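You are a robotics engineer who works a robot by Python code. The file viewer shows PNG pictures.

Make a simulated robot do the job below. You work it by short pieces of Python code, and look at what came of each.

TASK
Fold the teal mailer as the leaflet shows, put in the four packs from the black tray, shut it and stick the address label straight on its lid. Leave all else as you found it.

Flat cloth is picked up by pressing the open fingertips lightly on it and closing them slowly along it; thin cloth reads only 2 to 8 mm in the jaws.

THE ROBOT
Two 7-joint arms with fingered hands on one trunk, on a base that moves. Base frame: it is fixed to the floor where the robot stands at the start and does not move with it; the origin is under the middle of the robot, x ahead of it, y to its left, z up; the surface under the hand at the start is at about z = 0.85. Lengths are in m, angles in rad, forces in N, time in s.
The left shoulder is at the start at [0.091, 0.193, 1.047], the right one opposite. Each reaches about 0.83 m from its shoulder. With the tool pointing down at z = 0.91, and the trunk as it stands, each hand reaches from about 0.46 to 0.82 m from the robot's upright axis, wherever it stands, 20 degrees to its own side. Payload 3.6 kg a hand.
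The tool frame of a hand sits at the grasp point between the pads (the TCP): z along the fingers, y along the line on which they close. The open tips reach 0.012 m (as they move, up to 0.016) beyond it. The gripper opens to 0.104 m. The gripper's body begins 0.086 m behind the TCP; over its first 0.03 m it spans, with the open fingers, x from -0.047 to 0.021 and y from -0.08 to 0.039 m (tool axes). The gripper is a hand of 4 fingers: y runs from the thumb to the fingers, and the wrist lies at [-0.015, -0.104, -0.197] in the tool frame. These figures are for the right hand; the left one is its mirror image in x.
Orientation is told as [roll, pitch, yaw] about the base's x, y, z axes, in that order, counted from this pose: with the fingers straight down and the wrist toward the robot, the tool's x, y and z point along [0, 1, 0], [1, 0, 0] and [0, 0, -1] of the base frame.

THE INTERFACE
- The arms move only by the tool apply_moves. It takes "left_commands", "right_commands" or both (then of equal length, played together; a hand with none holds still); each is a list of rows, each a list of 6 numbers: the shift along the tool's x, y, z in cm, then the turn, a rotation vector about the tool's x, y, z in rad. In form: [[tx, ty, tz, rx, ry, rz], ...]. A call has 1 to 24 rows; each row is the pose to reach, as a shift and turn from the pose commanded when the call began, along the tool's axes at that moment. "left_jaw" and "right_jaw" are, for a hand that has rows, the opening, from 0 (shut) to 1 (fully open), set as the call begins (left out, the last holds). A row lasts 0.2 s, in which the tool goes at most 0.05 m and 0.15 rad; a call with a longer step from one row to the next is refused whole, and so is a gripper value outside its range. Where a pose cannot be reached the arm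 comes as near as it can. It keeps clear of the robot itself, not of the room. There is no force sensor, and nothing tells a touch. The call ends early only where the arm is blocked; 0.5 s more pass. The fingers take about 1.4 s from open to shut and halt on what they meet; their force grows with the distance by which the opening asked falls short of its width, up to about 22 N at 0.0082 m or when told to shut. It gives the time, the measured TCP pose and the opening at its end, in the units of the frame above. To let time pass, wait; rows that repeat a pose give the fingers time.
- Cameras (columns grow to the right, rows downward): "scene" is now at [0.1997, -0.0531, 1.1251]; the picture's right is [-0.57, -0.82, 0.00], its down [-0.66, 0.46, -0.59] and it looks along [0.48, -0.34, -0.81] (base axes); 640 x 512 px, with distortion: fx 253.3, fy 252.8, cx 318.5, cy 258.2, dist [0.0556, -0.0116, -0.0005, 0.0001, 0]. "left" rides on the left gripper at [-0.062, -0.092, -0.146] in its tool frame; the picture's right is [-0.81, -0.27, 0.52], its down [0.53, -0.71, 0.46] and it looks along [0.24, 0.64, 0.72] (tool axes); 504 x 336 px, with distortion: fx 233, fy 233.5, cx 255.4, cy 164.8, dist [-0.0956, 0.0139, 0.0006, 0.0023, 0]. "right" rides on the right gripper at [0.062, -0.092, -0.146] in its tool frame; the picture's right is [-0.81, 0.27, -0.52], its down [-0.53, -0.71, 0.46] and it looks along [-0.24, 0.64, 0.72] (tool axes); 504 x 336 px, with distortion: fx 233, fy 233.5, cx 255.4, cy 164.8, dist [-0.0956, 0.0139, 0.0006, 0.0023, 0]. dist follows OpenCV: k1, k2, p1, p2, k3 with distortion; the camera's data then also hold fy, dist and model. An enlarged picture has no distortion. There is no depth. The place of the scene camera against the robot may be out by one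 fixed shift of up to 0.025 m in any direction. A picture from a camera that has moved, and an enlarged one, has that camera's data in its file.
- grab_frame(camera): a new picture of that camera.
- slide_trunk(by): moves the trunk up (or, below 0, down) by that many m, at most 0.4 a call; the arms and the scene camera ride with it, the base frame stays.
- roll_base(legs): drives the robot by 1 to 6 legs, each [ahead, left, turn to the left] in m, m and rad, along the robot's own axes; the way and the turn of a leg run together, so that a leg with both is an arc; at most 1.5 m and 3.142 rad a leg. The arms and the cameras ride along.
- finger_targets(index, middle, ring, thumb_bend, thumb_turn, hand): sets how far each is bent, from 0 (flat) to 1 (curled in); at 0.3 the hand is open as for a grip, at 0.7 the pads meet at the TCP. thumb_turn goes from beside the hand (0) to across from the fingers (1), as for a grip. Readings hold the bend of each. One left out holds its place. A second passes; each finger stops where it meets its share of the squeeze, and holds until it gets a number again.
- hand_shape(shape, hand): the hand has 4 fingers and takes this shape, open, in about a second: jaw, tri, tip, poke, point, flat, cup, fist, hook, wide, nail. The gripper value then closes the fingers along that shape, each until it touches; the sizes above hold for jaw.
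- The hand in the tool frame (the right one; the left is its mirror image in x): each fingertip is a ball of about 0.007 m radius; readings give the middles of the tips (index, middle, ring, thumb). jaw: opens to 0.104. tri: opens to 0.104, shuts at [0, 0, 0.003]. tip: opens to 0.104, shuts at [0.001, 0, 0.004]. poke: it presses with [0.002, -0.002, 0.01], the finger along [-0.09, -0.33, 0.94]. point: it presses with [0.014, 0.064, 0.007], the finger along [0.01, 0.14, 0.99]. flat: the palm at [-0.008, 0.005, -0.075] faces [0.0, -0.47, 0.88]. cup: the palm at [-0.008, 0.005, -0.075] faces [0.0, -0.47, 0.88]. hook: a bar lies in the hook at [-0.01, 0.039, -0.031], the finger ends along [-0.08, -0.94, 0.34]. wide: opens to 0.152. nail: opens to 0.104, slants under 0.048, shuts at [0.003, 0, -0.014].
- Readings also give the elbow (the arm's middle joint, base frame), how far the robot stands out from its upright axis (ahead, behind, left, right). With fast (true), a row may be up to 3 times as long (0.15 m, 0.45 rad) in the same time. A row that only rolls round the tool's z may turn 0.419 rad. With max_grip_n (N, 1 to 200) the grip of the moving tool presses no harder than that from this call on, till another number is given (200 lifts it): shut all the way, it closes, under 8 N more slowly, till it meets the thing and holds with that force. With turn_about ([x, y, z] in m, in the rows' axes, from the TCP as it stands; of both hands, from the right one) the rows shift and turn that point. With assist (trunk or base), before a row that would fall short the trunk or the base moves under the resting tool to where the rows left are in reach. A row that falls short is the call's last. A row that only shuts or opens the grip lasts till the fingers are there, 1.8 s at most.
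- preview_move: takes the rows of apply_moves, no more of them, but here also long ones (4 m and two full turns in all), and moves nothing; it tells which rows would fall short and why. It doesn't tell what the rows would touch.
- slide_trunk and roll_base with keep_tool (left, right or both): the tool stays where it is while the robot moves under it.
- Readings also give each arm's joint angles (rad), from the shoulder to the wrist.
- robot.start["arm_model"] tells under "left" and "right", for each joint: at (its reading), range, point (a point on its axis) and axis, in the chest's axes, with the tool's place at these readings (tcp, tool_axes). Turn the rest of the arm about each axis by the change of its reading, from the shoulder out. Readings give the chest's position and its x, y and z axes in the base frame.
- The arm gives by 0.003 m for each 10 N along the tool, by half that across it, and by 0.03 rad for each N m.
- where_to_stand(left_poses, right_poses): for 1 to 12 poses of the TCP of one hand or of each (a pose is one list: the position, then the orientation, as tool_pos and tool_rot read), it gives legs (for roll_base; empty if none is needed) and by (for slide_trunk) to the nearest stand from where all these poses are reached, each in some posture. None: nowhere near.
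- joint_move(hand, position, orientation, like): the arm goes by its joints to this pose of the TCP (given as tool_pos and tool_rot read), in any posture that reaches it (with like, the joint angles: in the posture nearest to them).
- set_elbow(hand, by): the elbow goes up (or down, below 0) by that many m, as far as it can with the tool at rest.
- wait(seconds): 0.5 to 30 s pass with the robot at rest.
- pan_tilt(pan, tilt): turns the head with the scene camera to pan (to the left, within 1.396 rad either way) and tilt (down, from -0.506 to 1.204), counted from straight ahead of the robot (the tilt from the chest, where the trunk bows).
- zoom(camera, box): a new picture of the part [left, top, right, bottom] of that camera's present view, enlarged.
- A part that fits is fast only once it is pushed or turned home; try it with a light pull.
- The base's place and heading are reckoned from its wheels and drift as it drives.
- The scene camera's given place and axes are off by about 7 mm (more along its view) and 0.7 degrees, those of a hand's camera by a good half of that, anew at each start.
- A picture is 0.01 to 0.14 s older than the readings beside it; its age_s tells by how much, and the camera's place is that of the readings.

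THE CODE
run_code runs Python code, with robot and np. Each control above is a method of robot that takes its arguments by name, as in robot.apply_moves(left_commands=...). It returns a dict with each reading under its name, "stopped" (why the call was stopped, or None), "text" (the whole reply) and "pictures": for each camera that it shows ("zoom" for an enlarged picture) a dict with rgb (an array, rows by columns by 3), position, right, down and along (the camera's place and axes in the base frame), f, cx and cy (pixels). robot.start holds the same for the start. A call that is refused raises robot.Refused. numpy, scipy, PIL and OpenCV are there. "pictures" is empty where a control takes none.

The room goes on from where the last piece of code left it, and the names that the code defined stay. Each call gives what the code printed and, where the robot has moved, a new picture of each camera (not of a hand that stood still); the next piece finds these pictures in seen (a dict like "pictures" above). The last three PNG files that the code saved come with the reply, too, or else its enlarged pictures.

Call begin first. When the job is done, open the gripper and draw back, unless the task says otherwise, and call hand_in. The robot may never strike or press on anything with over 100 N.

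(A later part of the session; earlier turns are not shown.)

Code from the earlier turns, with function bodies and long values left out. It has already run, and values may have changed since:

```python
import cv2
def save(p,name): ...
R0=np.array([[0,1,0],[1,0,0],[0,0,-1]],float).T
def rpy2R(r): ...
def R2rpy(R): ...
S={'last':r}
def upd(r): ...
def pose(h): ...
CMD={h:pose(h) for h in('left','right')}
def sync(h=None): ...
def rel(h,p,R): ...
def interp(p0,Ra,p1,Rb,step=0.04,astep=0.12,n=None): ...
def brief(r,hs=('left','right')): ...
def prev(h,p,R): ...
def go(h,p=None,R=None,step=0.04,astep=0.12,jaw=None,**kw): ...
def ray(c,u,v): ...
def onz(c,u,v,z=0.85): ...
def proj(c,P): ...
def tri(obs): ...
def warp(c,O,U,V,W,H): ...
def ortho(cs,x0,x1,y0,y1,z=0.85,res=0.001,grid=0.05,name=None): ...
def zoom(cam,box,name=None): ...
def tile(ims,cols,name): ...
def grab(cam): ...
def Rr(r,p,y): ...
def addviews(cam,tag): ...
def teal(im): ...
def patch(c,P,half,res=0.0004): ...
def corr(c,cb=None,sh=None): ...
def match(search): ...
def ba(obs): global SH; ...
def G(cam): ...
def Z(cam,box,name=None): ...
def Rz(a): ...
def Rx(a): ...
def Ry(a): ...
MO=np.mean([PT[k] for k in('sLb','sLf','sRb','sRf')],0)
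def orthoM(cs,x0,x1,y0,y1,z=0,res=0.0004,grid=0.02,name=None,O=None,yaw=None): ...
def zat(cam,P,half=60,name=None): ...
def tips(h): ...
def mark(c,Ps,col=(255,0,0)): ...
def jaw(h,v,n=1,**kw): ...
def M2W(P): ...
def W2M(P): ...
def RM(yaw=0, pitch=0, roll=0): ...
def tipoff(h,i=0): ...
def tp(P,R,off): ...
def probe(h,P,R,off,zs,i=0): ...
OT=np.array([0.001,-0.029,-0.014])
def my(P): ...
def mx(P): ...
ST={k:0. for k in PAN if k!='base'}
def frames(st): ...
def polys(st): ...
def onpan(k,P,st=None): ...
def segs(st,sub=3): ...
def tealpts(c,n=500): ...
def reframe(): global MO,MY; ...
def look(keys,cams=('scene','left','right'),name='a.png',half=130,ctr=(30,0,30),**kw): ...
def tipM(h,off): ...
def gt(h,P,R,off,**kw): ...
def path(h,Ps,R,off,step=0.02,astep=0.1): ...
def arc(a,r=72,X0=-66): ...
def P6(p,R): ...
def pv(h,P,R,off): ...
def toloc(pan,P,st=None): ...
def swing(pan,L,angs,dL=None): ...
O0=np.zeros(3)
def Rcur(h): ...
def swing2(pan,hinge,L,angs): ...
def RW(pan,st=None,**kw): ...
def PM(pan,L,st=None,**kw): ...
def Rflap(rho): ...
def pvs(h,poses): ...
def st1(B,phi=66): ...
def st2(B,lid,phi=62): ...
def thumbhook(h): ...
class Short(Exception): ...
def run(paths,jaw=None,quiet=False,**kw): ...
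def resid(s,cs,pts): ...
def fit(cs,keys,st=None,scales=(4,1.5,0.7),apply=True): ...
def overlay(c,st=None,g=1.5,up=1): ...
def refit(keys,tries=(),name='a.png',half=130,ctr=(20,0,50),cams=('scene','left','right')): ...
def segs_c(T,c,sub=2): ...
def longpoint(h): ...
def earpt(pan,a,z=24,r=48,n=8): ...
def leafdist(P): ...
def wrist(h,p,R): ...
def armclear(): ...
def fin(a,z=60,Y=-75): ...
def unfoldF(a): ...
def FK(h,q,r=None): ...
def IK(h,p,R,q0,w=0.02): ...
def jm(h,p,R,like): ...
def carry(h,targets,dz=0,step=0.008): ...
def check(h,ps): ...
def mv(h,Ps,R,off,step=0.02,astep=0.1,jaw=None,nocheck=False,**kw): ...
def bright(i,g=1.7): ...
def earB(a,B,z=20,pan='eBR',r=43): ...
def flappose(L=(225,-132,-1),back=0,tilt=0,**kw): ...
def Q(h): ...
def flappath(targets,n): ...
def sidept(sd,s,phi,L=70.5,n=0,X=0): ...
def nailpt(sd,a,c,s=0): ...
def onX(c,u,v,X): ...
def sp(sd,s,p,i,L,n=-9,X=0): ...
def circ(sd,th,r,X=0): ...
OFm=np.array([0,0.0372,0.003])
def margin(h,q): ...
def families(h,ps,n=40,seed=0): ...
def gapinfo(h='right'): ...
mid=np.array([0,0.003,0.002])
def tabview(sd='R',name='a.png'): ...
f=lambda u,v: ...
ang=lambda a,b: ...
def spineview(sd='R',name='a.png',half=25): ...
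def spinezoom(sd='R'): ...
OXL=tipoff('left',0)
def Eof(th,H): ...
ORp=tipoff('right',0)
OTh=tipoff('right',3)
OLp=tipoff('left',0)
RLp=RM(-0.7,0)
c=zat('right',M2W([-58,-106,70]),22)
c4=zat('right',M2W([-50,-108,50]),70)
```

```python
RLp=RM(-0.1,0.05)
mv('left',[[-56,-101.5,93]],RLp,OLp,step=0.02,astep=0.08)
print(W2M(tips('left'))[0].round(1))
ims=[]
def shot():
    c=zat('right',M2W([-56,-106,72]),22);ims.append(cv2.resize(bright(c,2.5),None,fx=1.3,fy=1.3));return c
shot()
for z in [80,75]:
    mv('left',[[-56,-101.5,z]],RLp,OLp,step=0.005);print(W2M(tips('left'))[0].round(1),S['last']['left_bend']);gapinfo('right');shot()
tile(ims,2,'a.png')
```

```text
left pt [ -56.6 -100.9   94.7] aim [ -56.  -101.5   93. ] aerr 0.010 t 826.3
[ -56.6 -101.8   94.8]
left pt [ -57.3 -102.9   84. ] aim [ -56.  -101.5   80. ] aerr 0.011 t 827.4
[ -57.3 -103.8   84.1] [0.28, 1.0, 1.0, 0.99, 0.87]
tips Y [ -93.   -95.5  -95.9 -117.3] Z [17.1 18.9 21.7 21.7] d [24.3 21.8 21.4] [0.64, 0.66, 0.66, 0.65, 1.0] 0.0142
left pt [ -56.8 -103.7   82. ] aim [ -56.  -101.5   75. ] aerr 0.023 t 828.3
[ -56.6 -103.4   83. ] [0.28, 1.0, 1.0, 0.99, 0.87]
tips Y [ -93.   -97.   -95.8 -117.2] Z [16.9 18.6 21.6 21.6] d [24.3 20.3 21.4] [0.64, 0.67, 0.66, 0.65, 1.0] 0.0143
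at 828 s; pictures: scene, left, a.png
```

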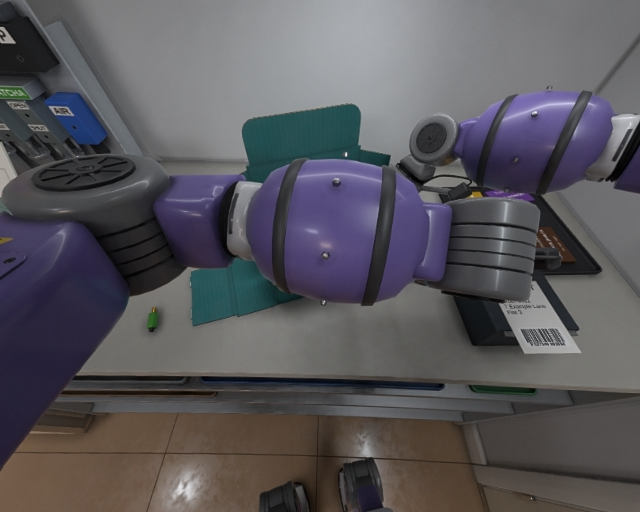

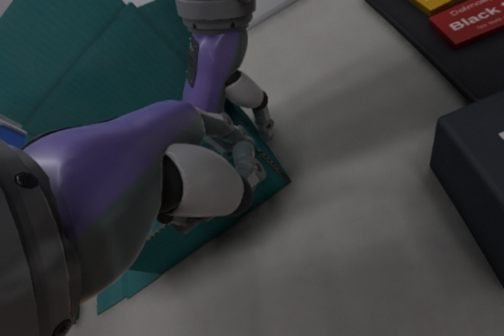

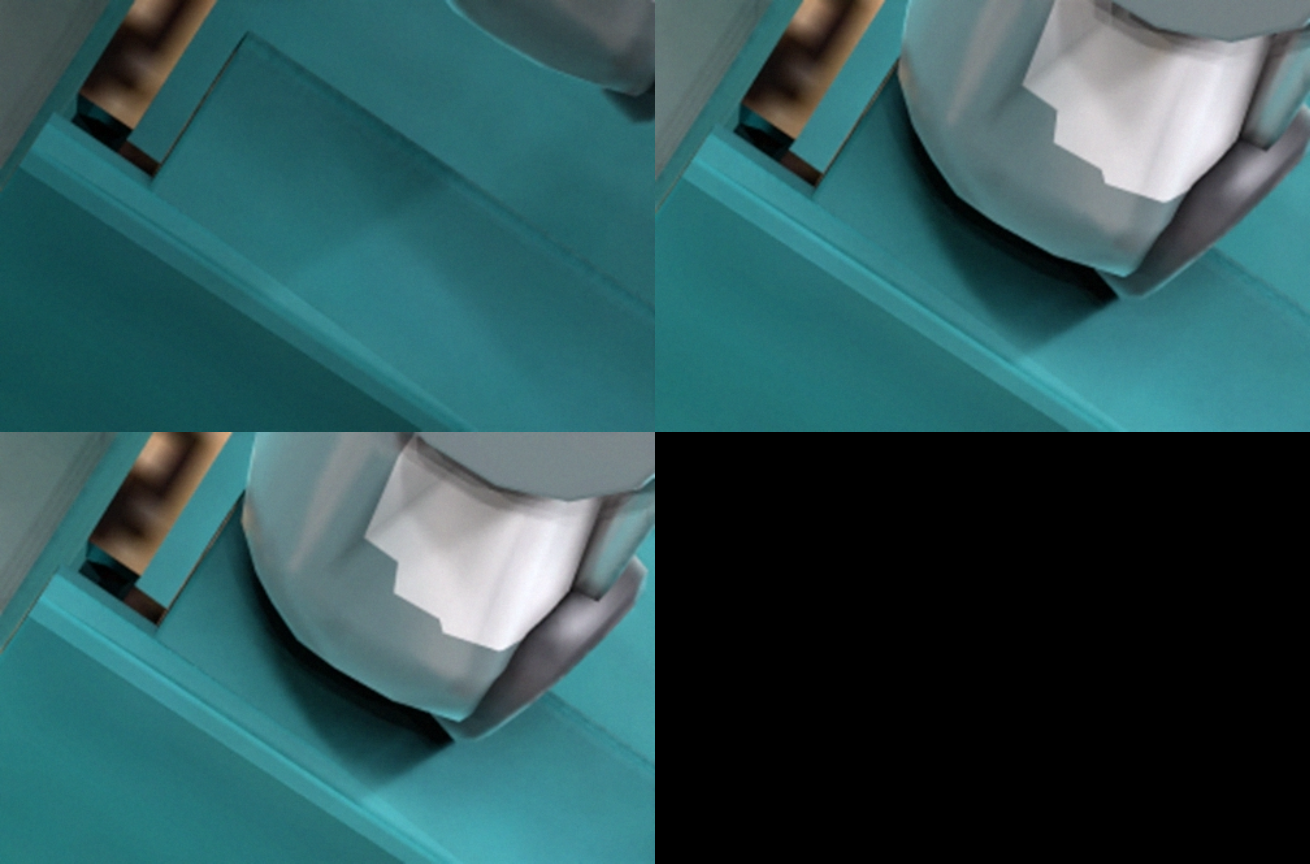

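```python
ims=[];shot()
for z in [69,64]:
    mv('left',[[-56,-100.5,z]],RLp,OLp,step=0.005);print(W2M(tips('left'))[0].round(1),S['last']['left_bend']);gapinfo('right');shot()
c4=zat('right',M2W([-50,-108,50]),70);ims.append(overlay(c4,g=2.5,up=1.3))
tile(ims,2,'a.png')
```

```text
left pt [ -55.9 -102.8   81. ] aim [ -56.  -100.5   69. ] aerr 0.038 t 829.0
[ -56.8 -103.2   81.5] [0.28, 1.0, 1.0, 0.99, 0.87]
tips Y [ -93.2  -97.2  -96.1 -117.3] Z [17.  18.6 21.6 20.5] d [24.2 20.1 21.2] [0.64, 0.67, 0.66, 0.66, 1.0] 0.0133
left pt [ -57.1 -103.2   80.1] aim [ -56.  -100.5   64. ] aerr 0.056 t 830.0
[ -56.4 -103.7   80.8] [0.28, 1.0, 1.0, 0.99, 0.87]
tips Y [ -93.1  -97.1  -96.  -117. ] Z [17.2 18.9 21.9 21.6] d [23.9 19.9 21. ] [0.64, 0.67, 0.66, 0.67, 1.0] 0.0117
at 830 s; pictures: scene, left, a.png
```

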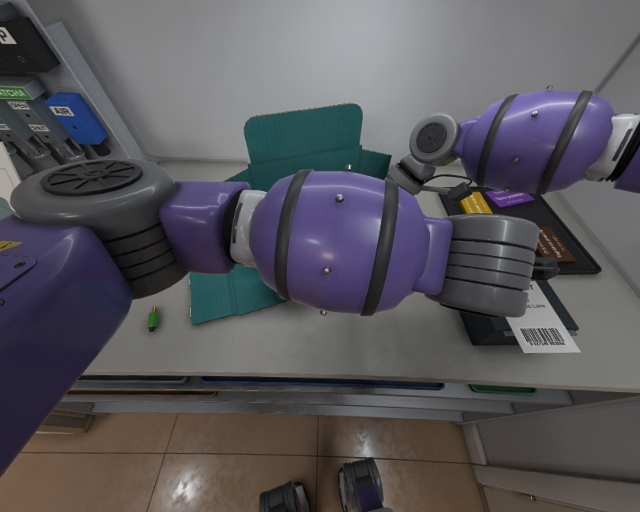

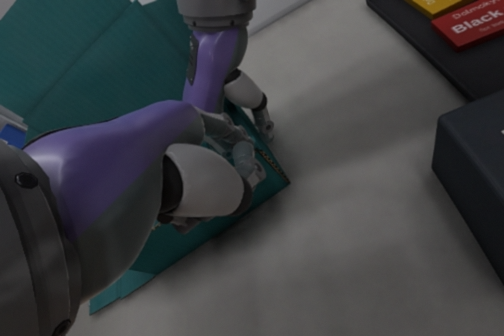

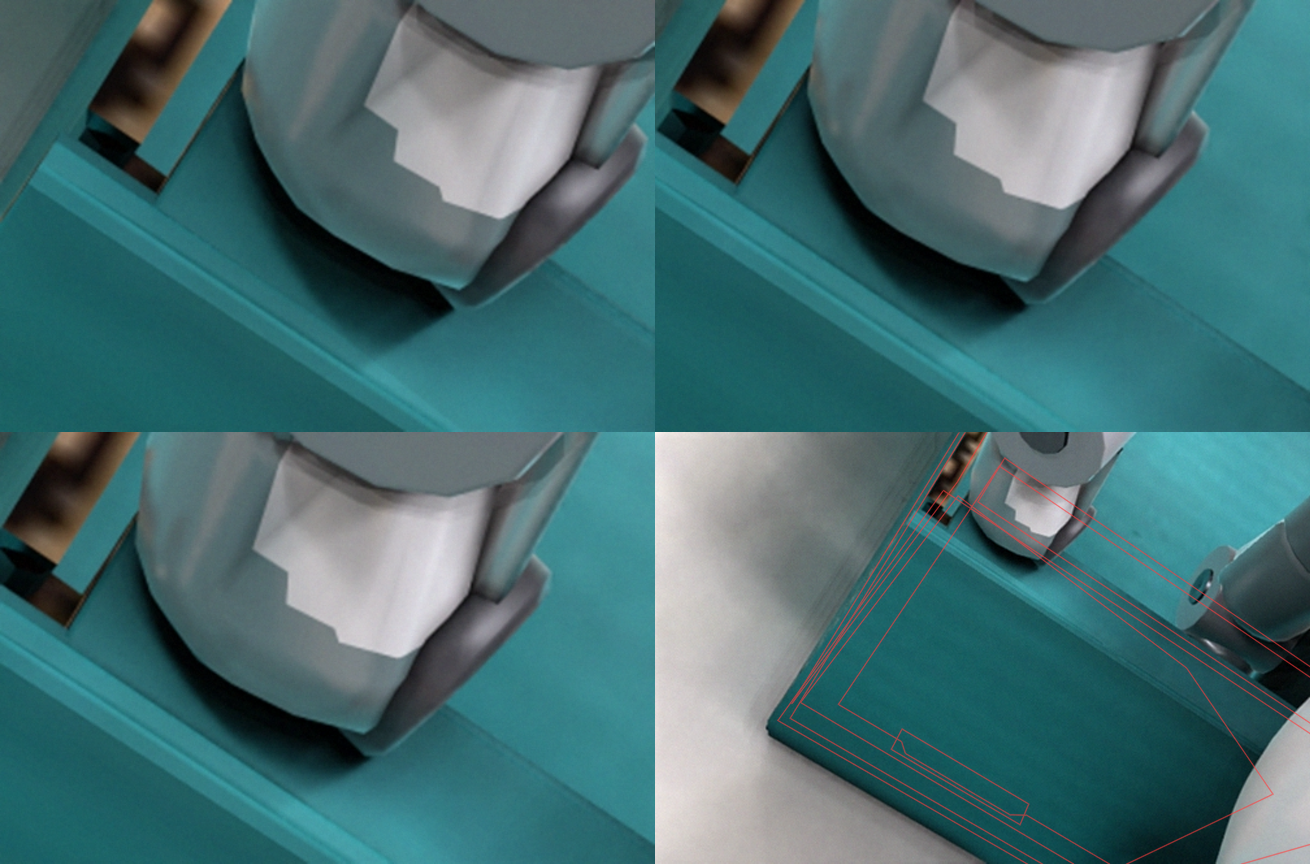

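```python
ims=[]
r=jaw('right',0.2,n=4); gapinfo('right');shot()
mv('left',[[-56,-101.5,78],[-56,-101.5,95]],RLp,OLp,step=0.007);gapinfo('right');shot()
mv('left',[[-70,-60,125],[-60,10,125]],[RM(-0.5,0),RM(-1.05,0.03)],OLp,step=0.03)
tile(ims,2,'b.png')
tabview('R','a.png')
```

```text
tips Y [ -89.8  -92.8  -90.7 -119.6] Z [15.3 16.8 19.5 19.7] d [29.8 26.8 28.9] [0.62, 0.64, 0.63, 0.65, 1.0] 0.0171
left pt [ -56.9 -100.5   95.4] aim [ -56.  -101.5   95. ] aerr 0.003 t 834.6
tips Y [ -91.5  -91.8  -91.3 -126.9] Z [15.1 15.  19.1 19.1] d [35.4 35.1 35.5] [0.62, 0.62, 0.63, 0.63, 1.0] 0.0194
left pt [-59.9  10.4 126.2] aim [-60  10 125] aerr 0.010 t 837.3
at 837 s; pictures: scene, right, left, b.png, a.png
```

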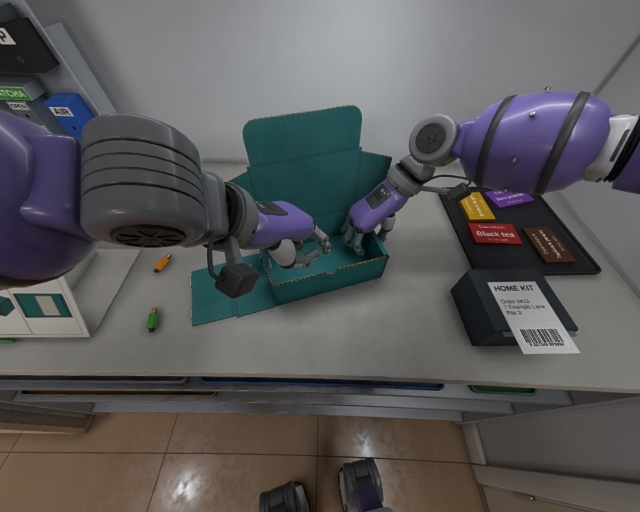

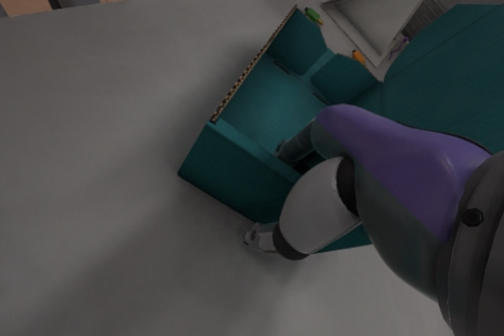

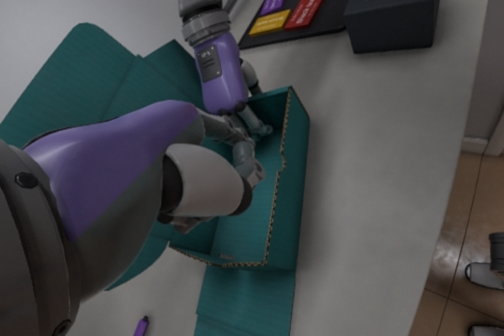

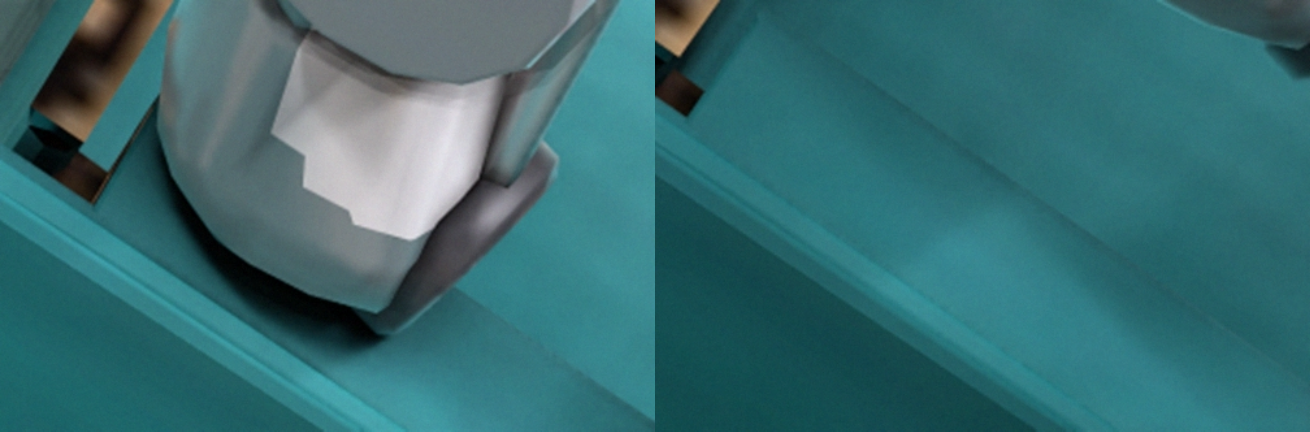

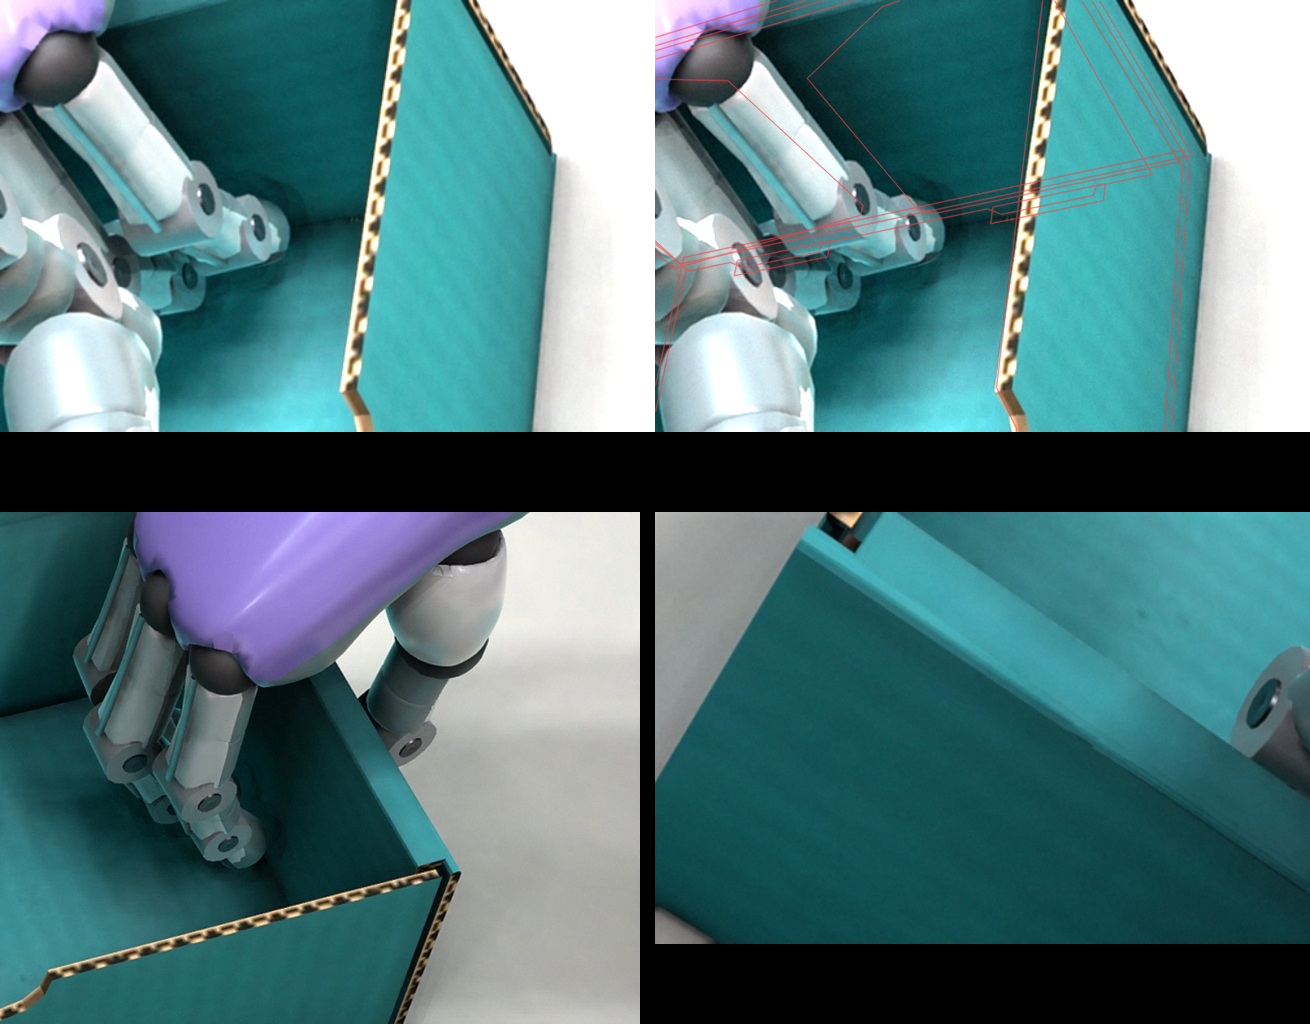

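```python
r=jaw('right',0.42,n=4); gapinfo('right')
tabview('R','a.png')
```

```text
tips Y [ -79.4  -79.   -77.7 -136.9] Z [14.3 14.8 18.6 20.3] d [57.5 58.  59.2] [0.53, 0.53, 0.53, 0.54, 1.0] 0.0426
at 840 s; pictures: scene, right, a.png
```

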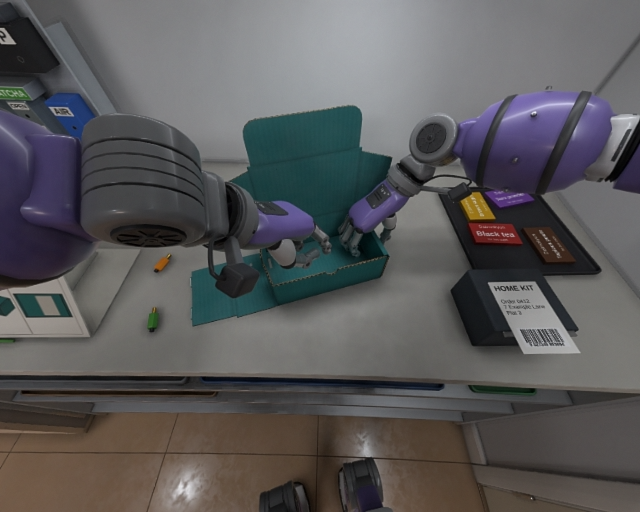

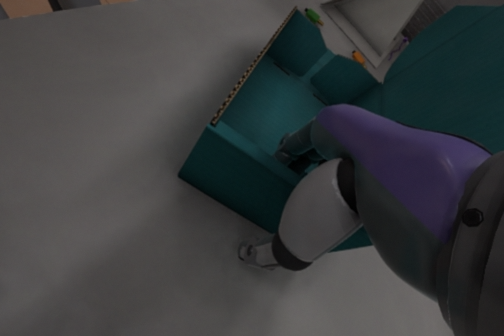

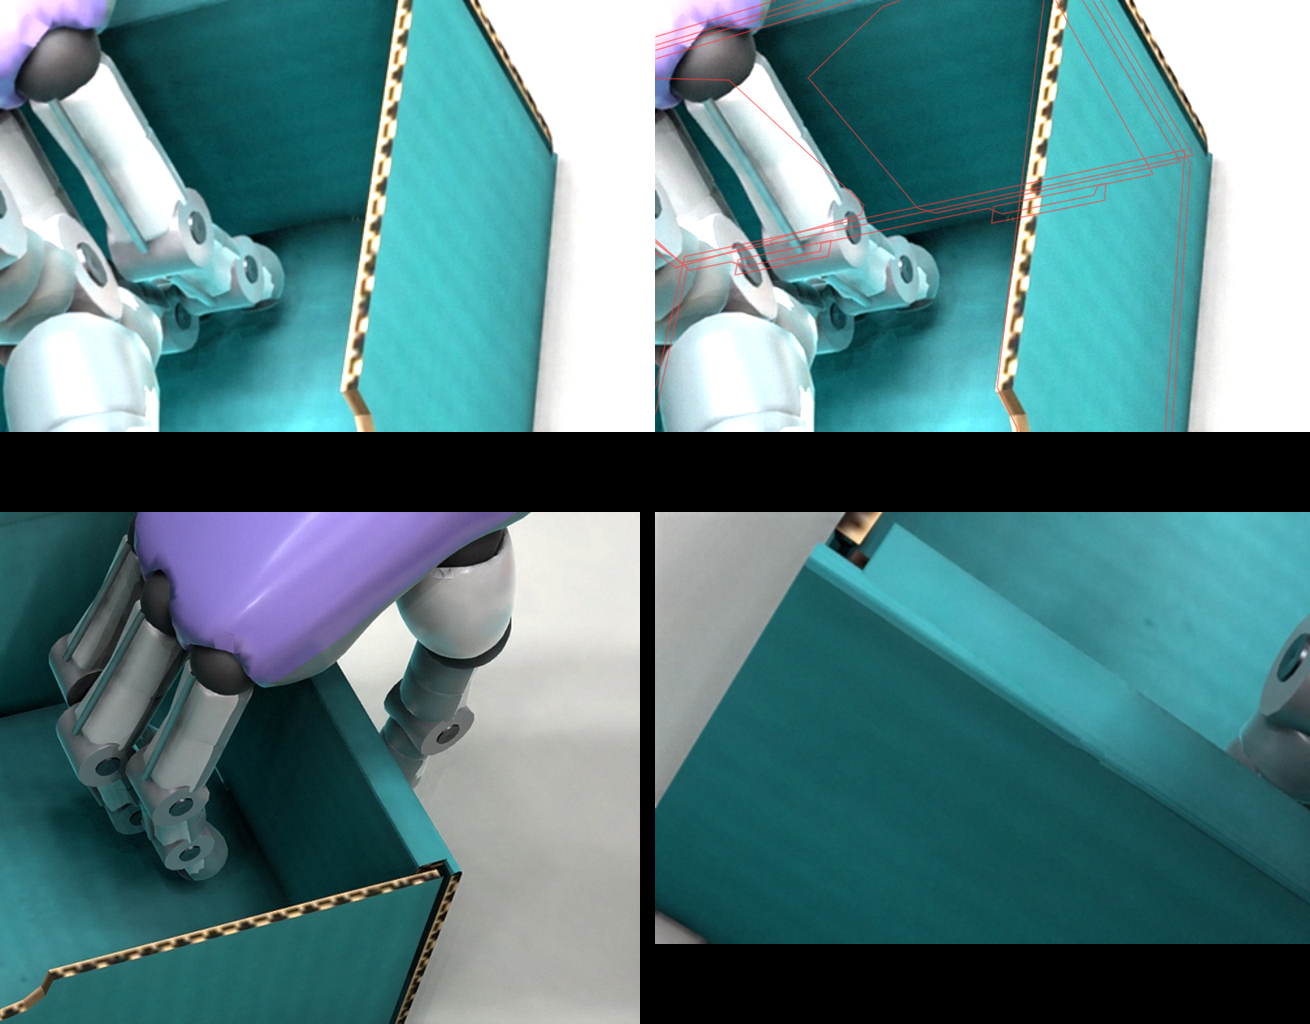

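```python
Rr=CMD['right'][1]
mv('right',[[-2.6,-107,60],[-8,-110,110],[-30,-150,140]],Rr,mid,step=0.02)
ST.update(sR=90,pR=90,iR=90,eFR=90,eBR=90)
refit(['x','y','yaw','F','B','lid','sR','pR','iR','eFL','eBL'],half=150)
print({k:round(float(v),1) for k,v in ST.items()})
tabview('R','b.png')
```

```text
right pt [ -29.4 -151.4  138.2] aim [ -30 -150  140] aerr 0.003 t 841.8
x=557.3(0.2) y=-87.6(0.2) yaw=3.6(0.1) F=93.1(0.2) B=86.1(0.5) lid=0.3(0.7) sR=90.2(0.4) pR=71.5(4.7) iR=92.6(4.4) eFL=79.9(0.8) eBL=82.3(0.5) inl 0.50
{'F': 93.1, 'B': 86.1, 'lid': 0.3, 'tuck': -0.3, 'eFL': 79.9, 'eBL': 82.3, 'dL': 0.0, 'sL': 0.0, 'pL': 0.0, 'iL': 0.0, 'eFR': 90.0, 'eBR': 90.0, 'dR': -1.2, 'sR': 90.2, 'pR': 71.5, 'iR': 92.6, 'x': 557.3, 'y': -87.6, 'z': 851.4, 'yaw': 3.6, 'rx': 0.0, 'ry': 0.0}
at 842 s; pictures: scene, right, a.png, b.png
```

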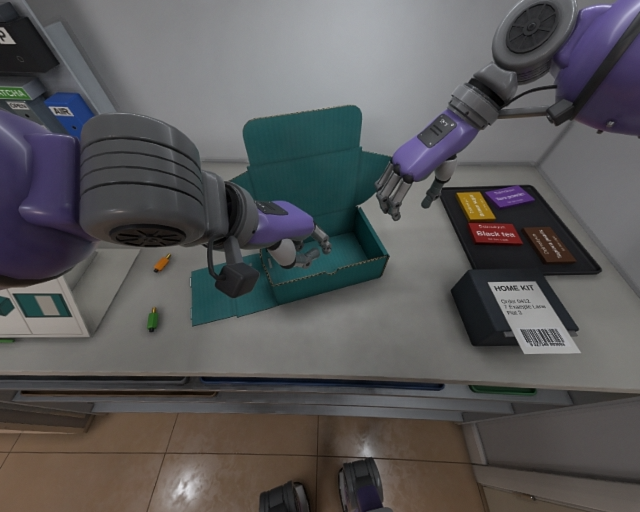

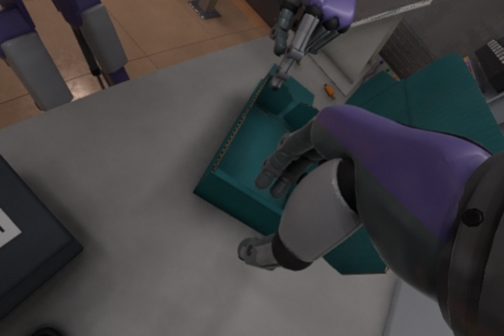

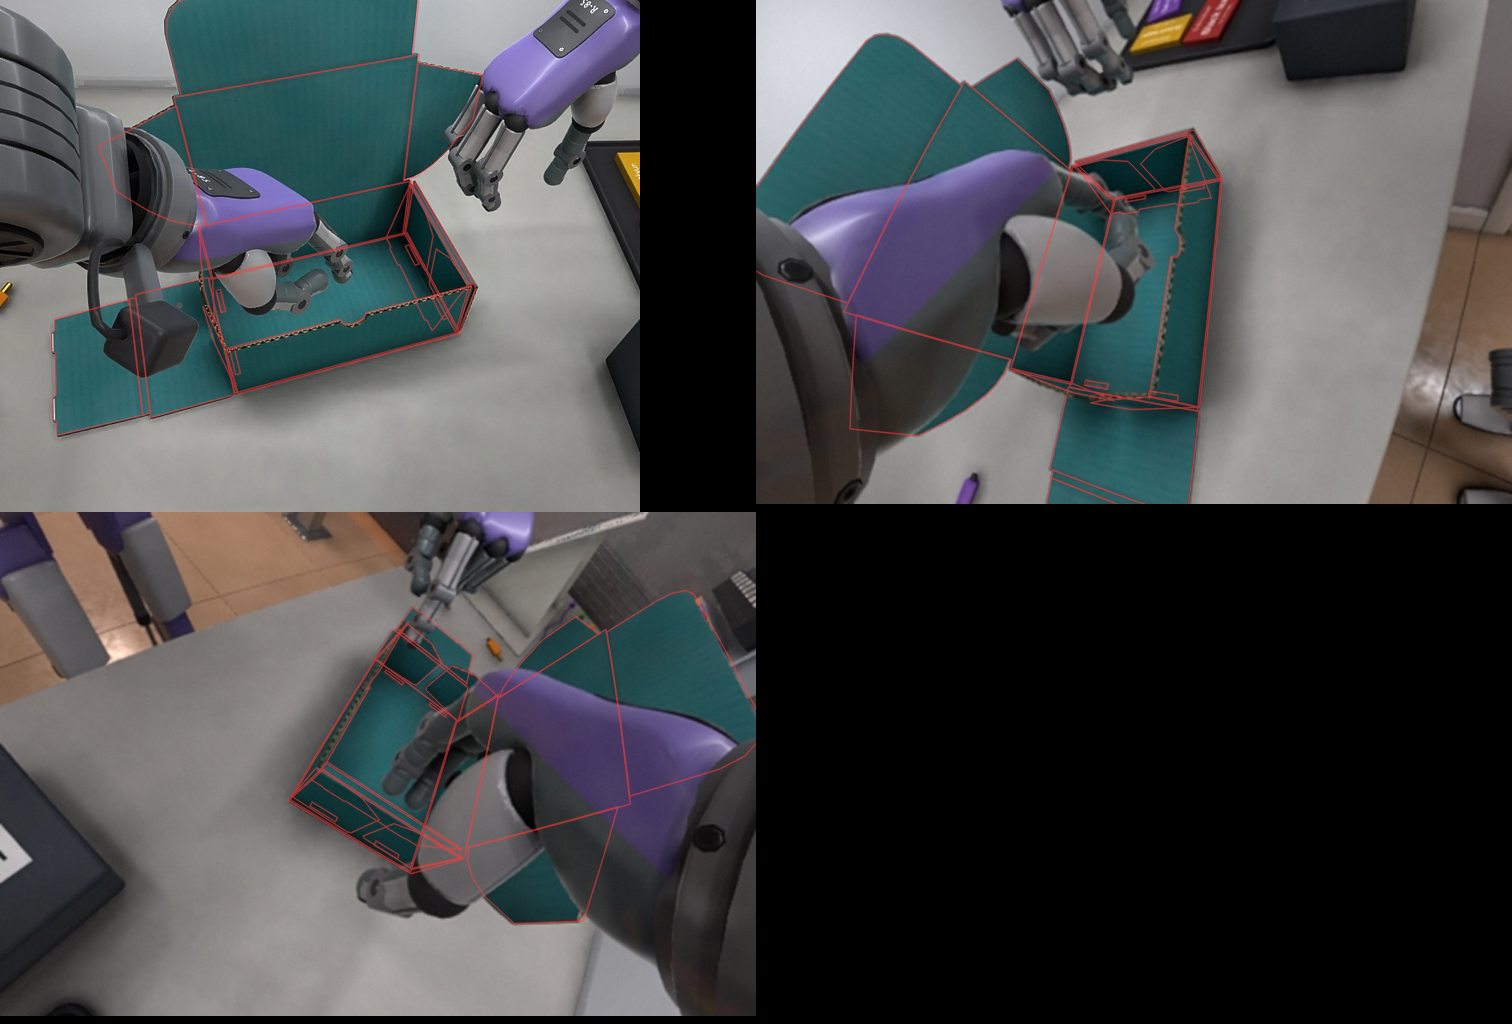

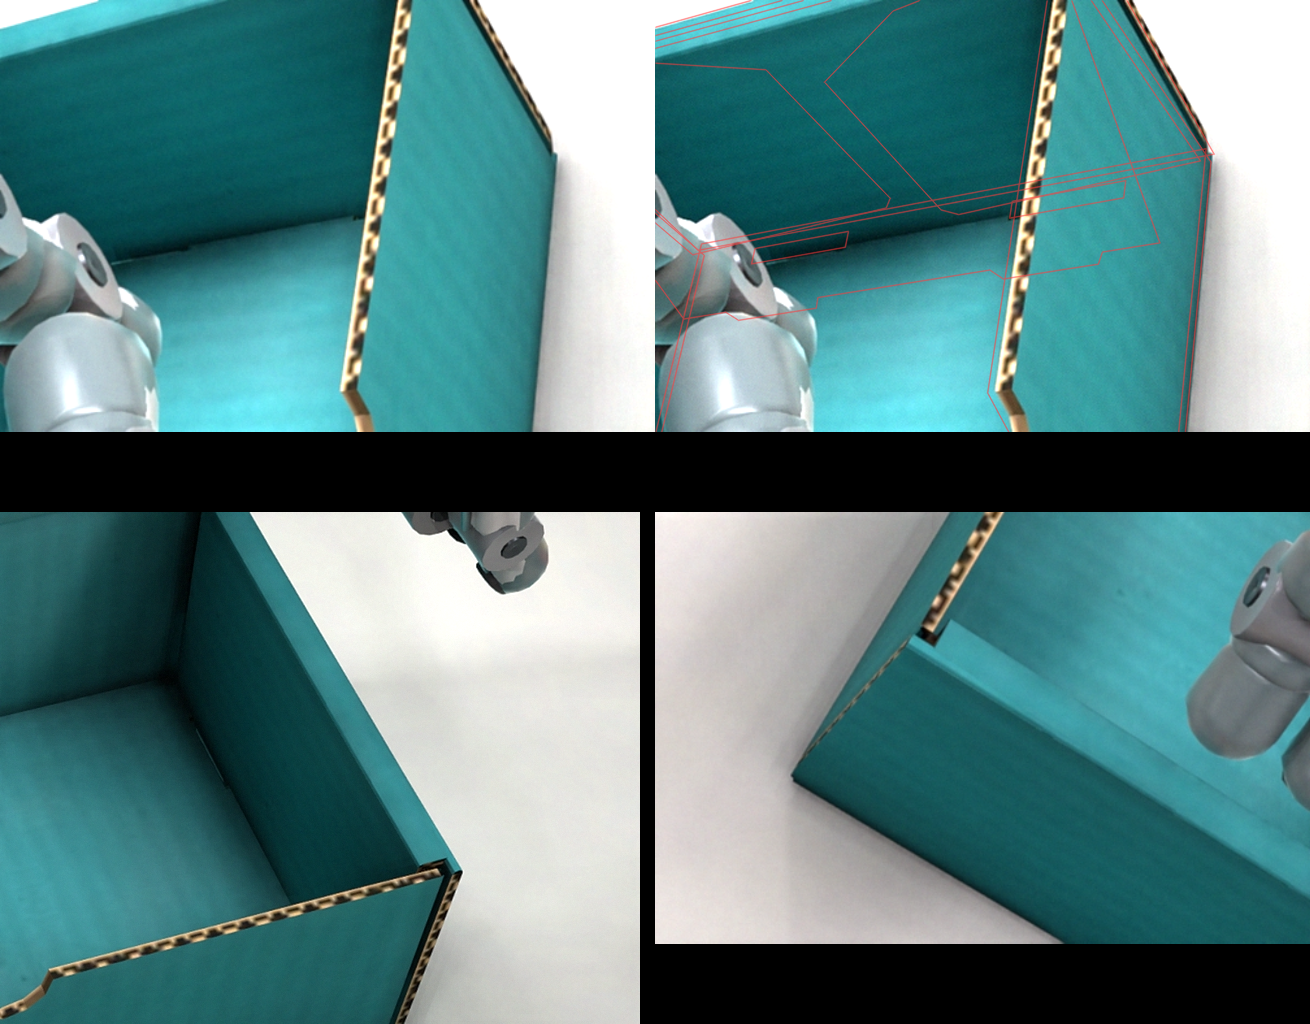

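```python
ST.update(pR=88,iR=90.5)
for n in ['O0','OT','OL','OLp','ORp','OX','OXL','OF','OP','OFm','OTh','mid']:
    print(n,globals().get(n))
print(Q('left'),Q('right'))
```

```text
O0 [0. 0. 0.]
OT [ 0.001 -0.029 -0.014]
OL [-0.0135  0.062   0.001 ]
OLp [-0.0135  0.0636  0.0007]
ORp [ 0.0138  0.0626 -0.0011]
OX [ 0.0122  0.0965 -0.0253]
OXL [-0.012   0.0955 -0.0248]
OF [-0.0099  0.1042 -0.0168]
OP [ 0.002 -0.005  0.003]
OFm [0.     0.0372 0.003 ]
OTh [ 0.0033 -0.0169  0.0027]
mid [0.    0.003 0.002]
[ 1.932  0.646 -1.602  2.271  1.061 -1.075  0.782] [ 1.983  1.133 -1.574  1.709  2.073 -1.299 -1.162]
at 842 s; pictures: none, as the robot has not moved
```

```python
OTL=OT*np.array([-1,1,1]);OThL=OTh*np.array([-1,1,1])
def posesfor(x,y,yaw,seq):
    Rb=Rz(np.radians(yaw));o=np.array([x/1000,y/1000,MO[2]]);out=[]
    for P,yw,pt,off in seq:
        R=Rb@Rz(yw)@Ry(pt)@R0;out.append((o+Rb@np.array(P)/1000-R@off,R))
    return out
seqL=[([0,269,60],-1.45,0,OTL),([0,269,2.5],-1.45,0,OTL),([0,215,75],-1.45,0,OTL),([0,225,22],-1.45,.06,OXL),([0,183,8.5],-1.45,.06,OXL),([0,118,58],-1.45,.06,OXL),([-6,175,122],-1.57,-.45,OFm),([-6,115,112],-1.57,-.45,OFm),([-6,69,88],-1.57,-.45,OFm),([-6,117,50],-1.57,-.22,OThL),([-3,105,19],-1.57,.08,mid),([-3,105,120],-1.57,.08,mid)]
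seqR=[([-4,-36,120],1.05,.03,O0),([-4,-36,7],1.05,.03,O0),([-4,-36,120],1.05,.03,O0),([-56,101,100],0.3,.05,ORp),([-56,101,64],0.3,.05,ORp)]
def evalseq(h,ps,q):
    m=9;em=0;dl=9;ds=[]
    for p,R in ps:
        q,e=IK(h,p,R,q);m=min(m,margin(h,q));em=max(em,e)
        w=wrist(h,p,R);el=FK(h,q)[2][3]
        dl=min(dl,leafdist(w+np.linspace(0,1,11)[:,None]*(el-w)).min());ds.append(np.linalg.norm(w-np.array([.147,.19 if h=='left' else -.19,1.21])))
    return 'margin %.2f err %.3f leaf %.3f wd %.2f-%.2f'%(m,em,dl,min(ds),max(ds))
for c in [(557,-88,4),(560,-100,12),(568,-110,18),(568,-110,25),(590,-110,25),(590,-110,18)]:
    print(c,'L',evalseq('left',posesfor(*c,seqL),Q('left')),'| R',evalseq('right',posesfor(*c,seqR),Q('right')))
```

```text
(557, -88, 4) L margin 0.62 err 0.001 leaf 0.068 wd 0.41-0.44 | R margin 0.01 err 0.001 leaf 0.456 wd 0.25-0.41
(560, -100, 12) L margin 0.48 err 0.001 leaf 0.115 wd 0.37-0.42 | R margin 0.01 err 0.055 leaf 0.488 wd 0.23-0.43
(568, -110, 18) L margin 0.35 err 0.002 leaf 0.148 wd 0.34-0.41 | R margin 0.01 err 0.043 leaf 0.509 wd 0.24-0.45
(568, -110, 25) L margin 0.18 err 0.002 leaf 0.187 wd 0.30-0.39 | R margin 0.01 err 0.029 leaf 0.527 wd 0.24-0.47
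(590, -110, 25) L margin 0.26 err 0.002 leaf 0.171 wd 0.32-0.41 | R margin 0.05 err 0.001 leaf 0.517 wd 0.26-0.49
(590, -110, 18) L margin 0.44 err 0.002 leaf 0.130 wd 0.36-0.43 | R margin 0.04 err 0.001 leaf 0.499 wd 0.26-0.47
at 842 s; pictures: none, as the robot has not moved
```

```python
for yw in [0.3,0.5,0.7]:
    s=seqR[:3]+[([-56,101,100],yw,.05,ORp),([-56,101,64],yw,.05,ORp)]
    print(yw,evalseq('right',posesfor(585,-110,18,s),Q('right')))
reframe()
mv('left',[[-90,120,150]],RM(-1.05,0.03),OLp,step=0.03);armclear()
Rr=RM(1.57,0.05)
mv('right',[[-12,-105,110],[-12,-105,45]],Rr,mid,step=0.02,jaw=0.36)
r=jaw('right',0.16,n=2);gapinfo('right')
r=jaw('right',0.0,n=3,max_grip_n=15);gapinfo('right')
```

```text
0.3 margin 0.03 err 0.001 leaf 0.501 wd 0.25-0.47
0.5 margin 0.10 err 0.001 leaf 0.508 wd 0.27-0.47
0.7 margin 0.21 err 0.001 leaf 0.510 wd 0.30-0.47
left pt [-91.7 120.  151.2] aim [-90 120 150] aerr 0.008 t 843.1
left forearm axis to leaflet 0.287 wrist [0.393 0.179 1.203] elbow [0.3185 0.4562 1.2059] | right elbow [0.3105, -0.4622, 1.206]
right pt [ -11.2 -105.    45.2] aim [ -12 -105   45] aerr 0.005 t 844.8
tips Y [ -93.4  -92.7  -92.7 -121.7] Z [43.7 43.4 46.8 45.3] d [28.3 29.  29. ] [0.64, 0.64, 0.65, 0.65, 1.0] 0.0141
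tips Y [ -99.5 -100.  -101.2 -119. ] Z [43.3 43.9 47.8 45.6] d [19.5 19.  17.8] [0.69, 0.7, 0.7, 0.68, 1.0] 0.0045
at 848 s; pictures: scene, right, left
```

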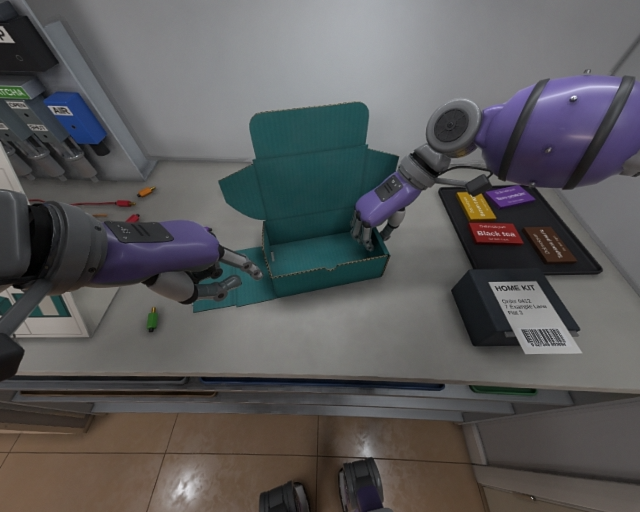

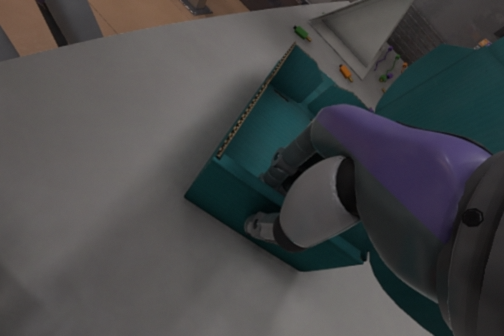

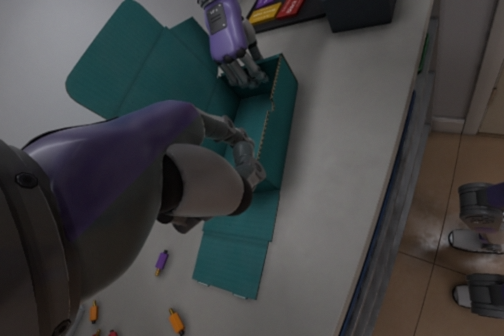

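```python
refit(['x','y','z','yaw','rx','ry'],[{'rx':[0,3,6,9],'z':[0,5,10,15]},{'y':[0,-3,-6,-9],'yaw':[-3,0,3]}],half=150)
```

```text
x=564.6(0.2) y=-92.4(0.1) z=852.0(0.2) yaw=-0.6(0.1) rx=-0.0(0.1) ry=0.3(0.1) inl 0.55
at 848 s; pictures: a.png
```

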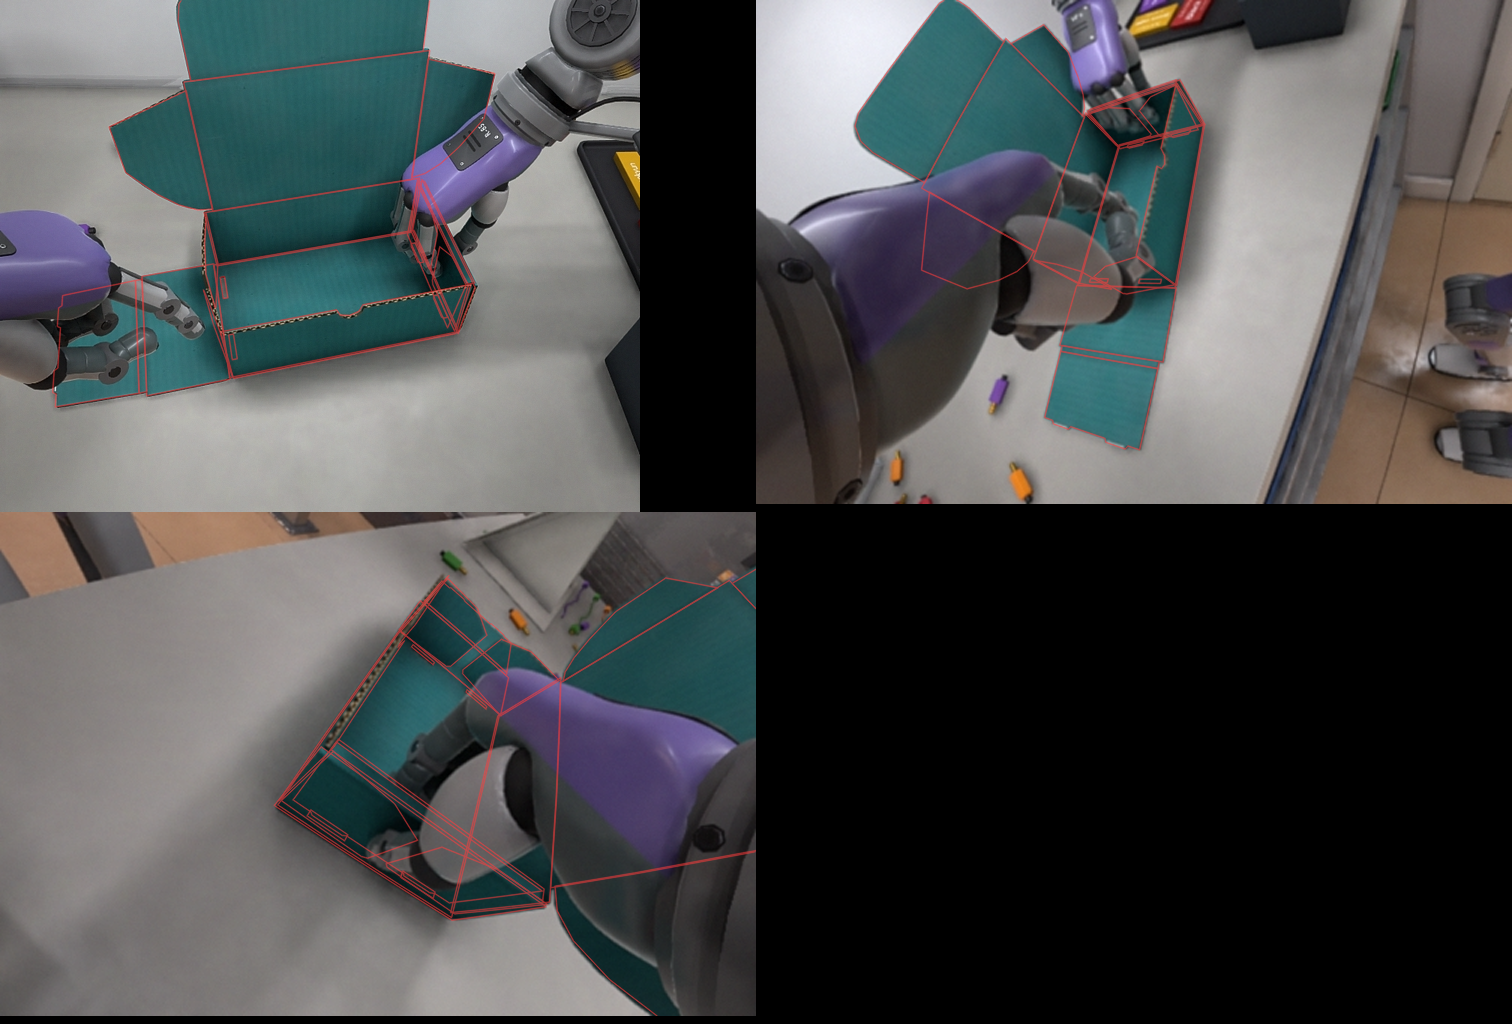

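```python
ST.update(z=851.4,rx=0,ry=0)
carry('right',[[575,-108,6],[585,-112,19]])
refit(['x','y','yaw'],[{'yaw':[-9,-6,-3,0,3],'x':[-10,-5,0,5,10,15]}],half=160)
```

```text
every row is in reach
right at [  42.  -128.2   47. ]
x=589.6(0.1) y=-111.3(0.1) yaw=16.2(0.0) inl 0.51
at 851 s; pictures: scene, right, a.png
```

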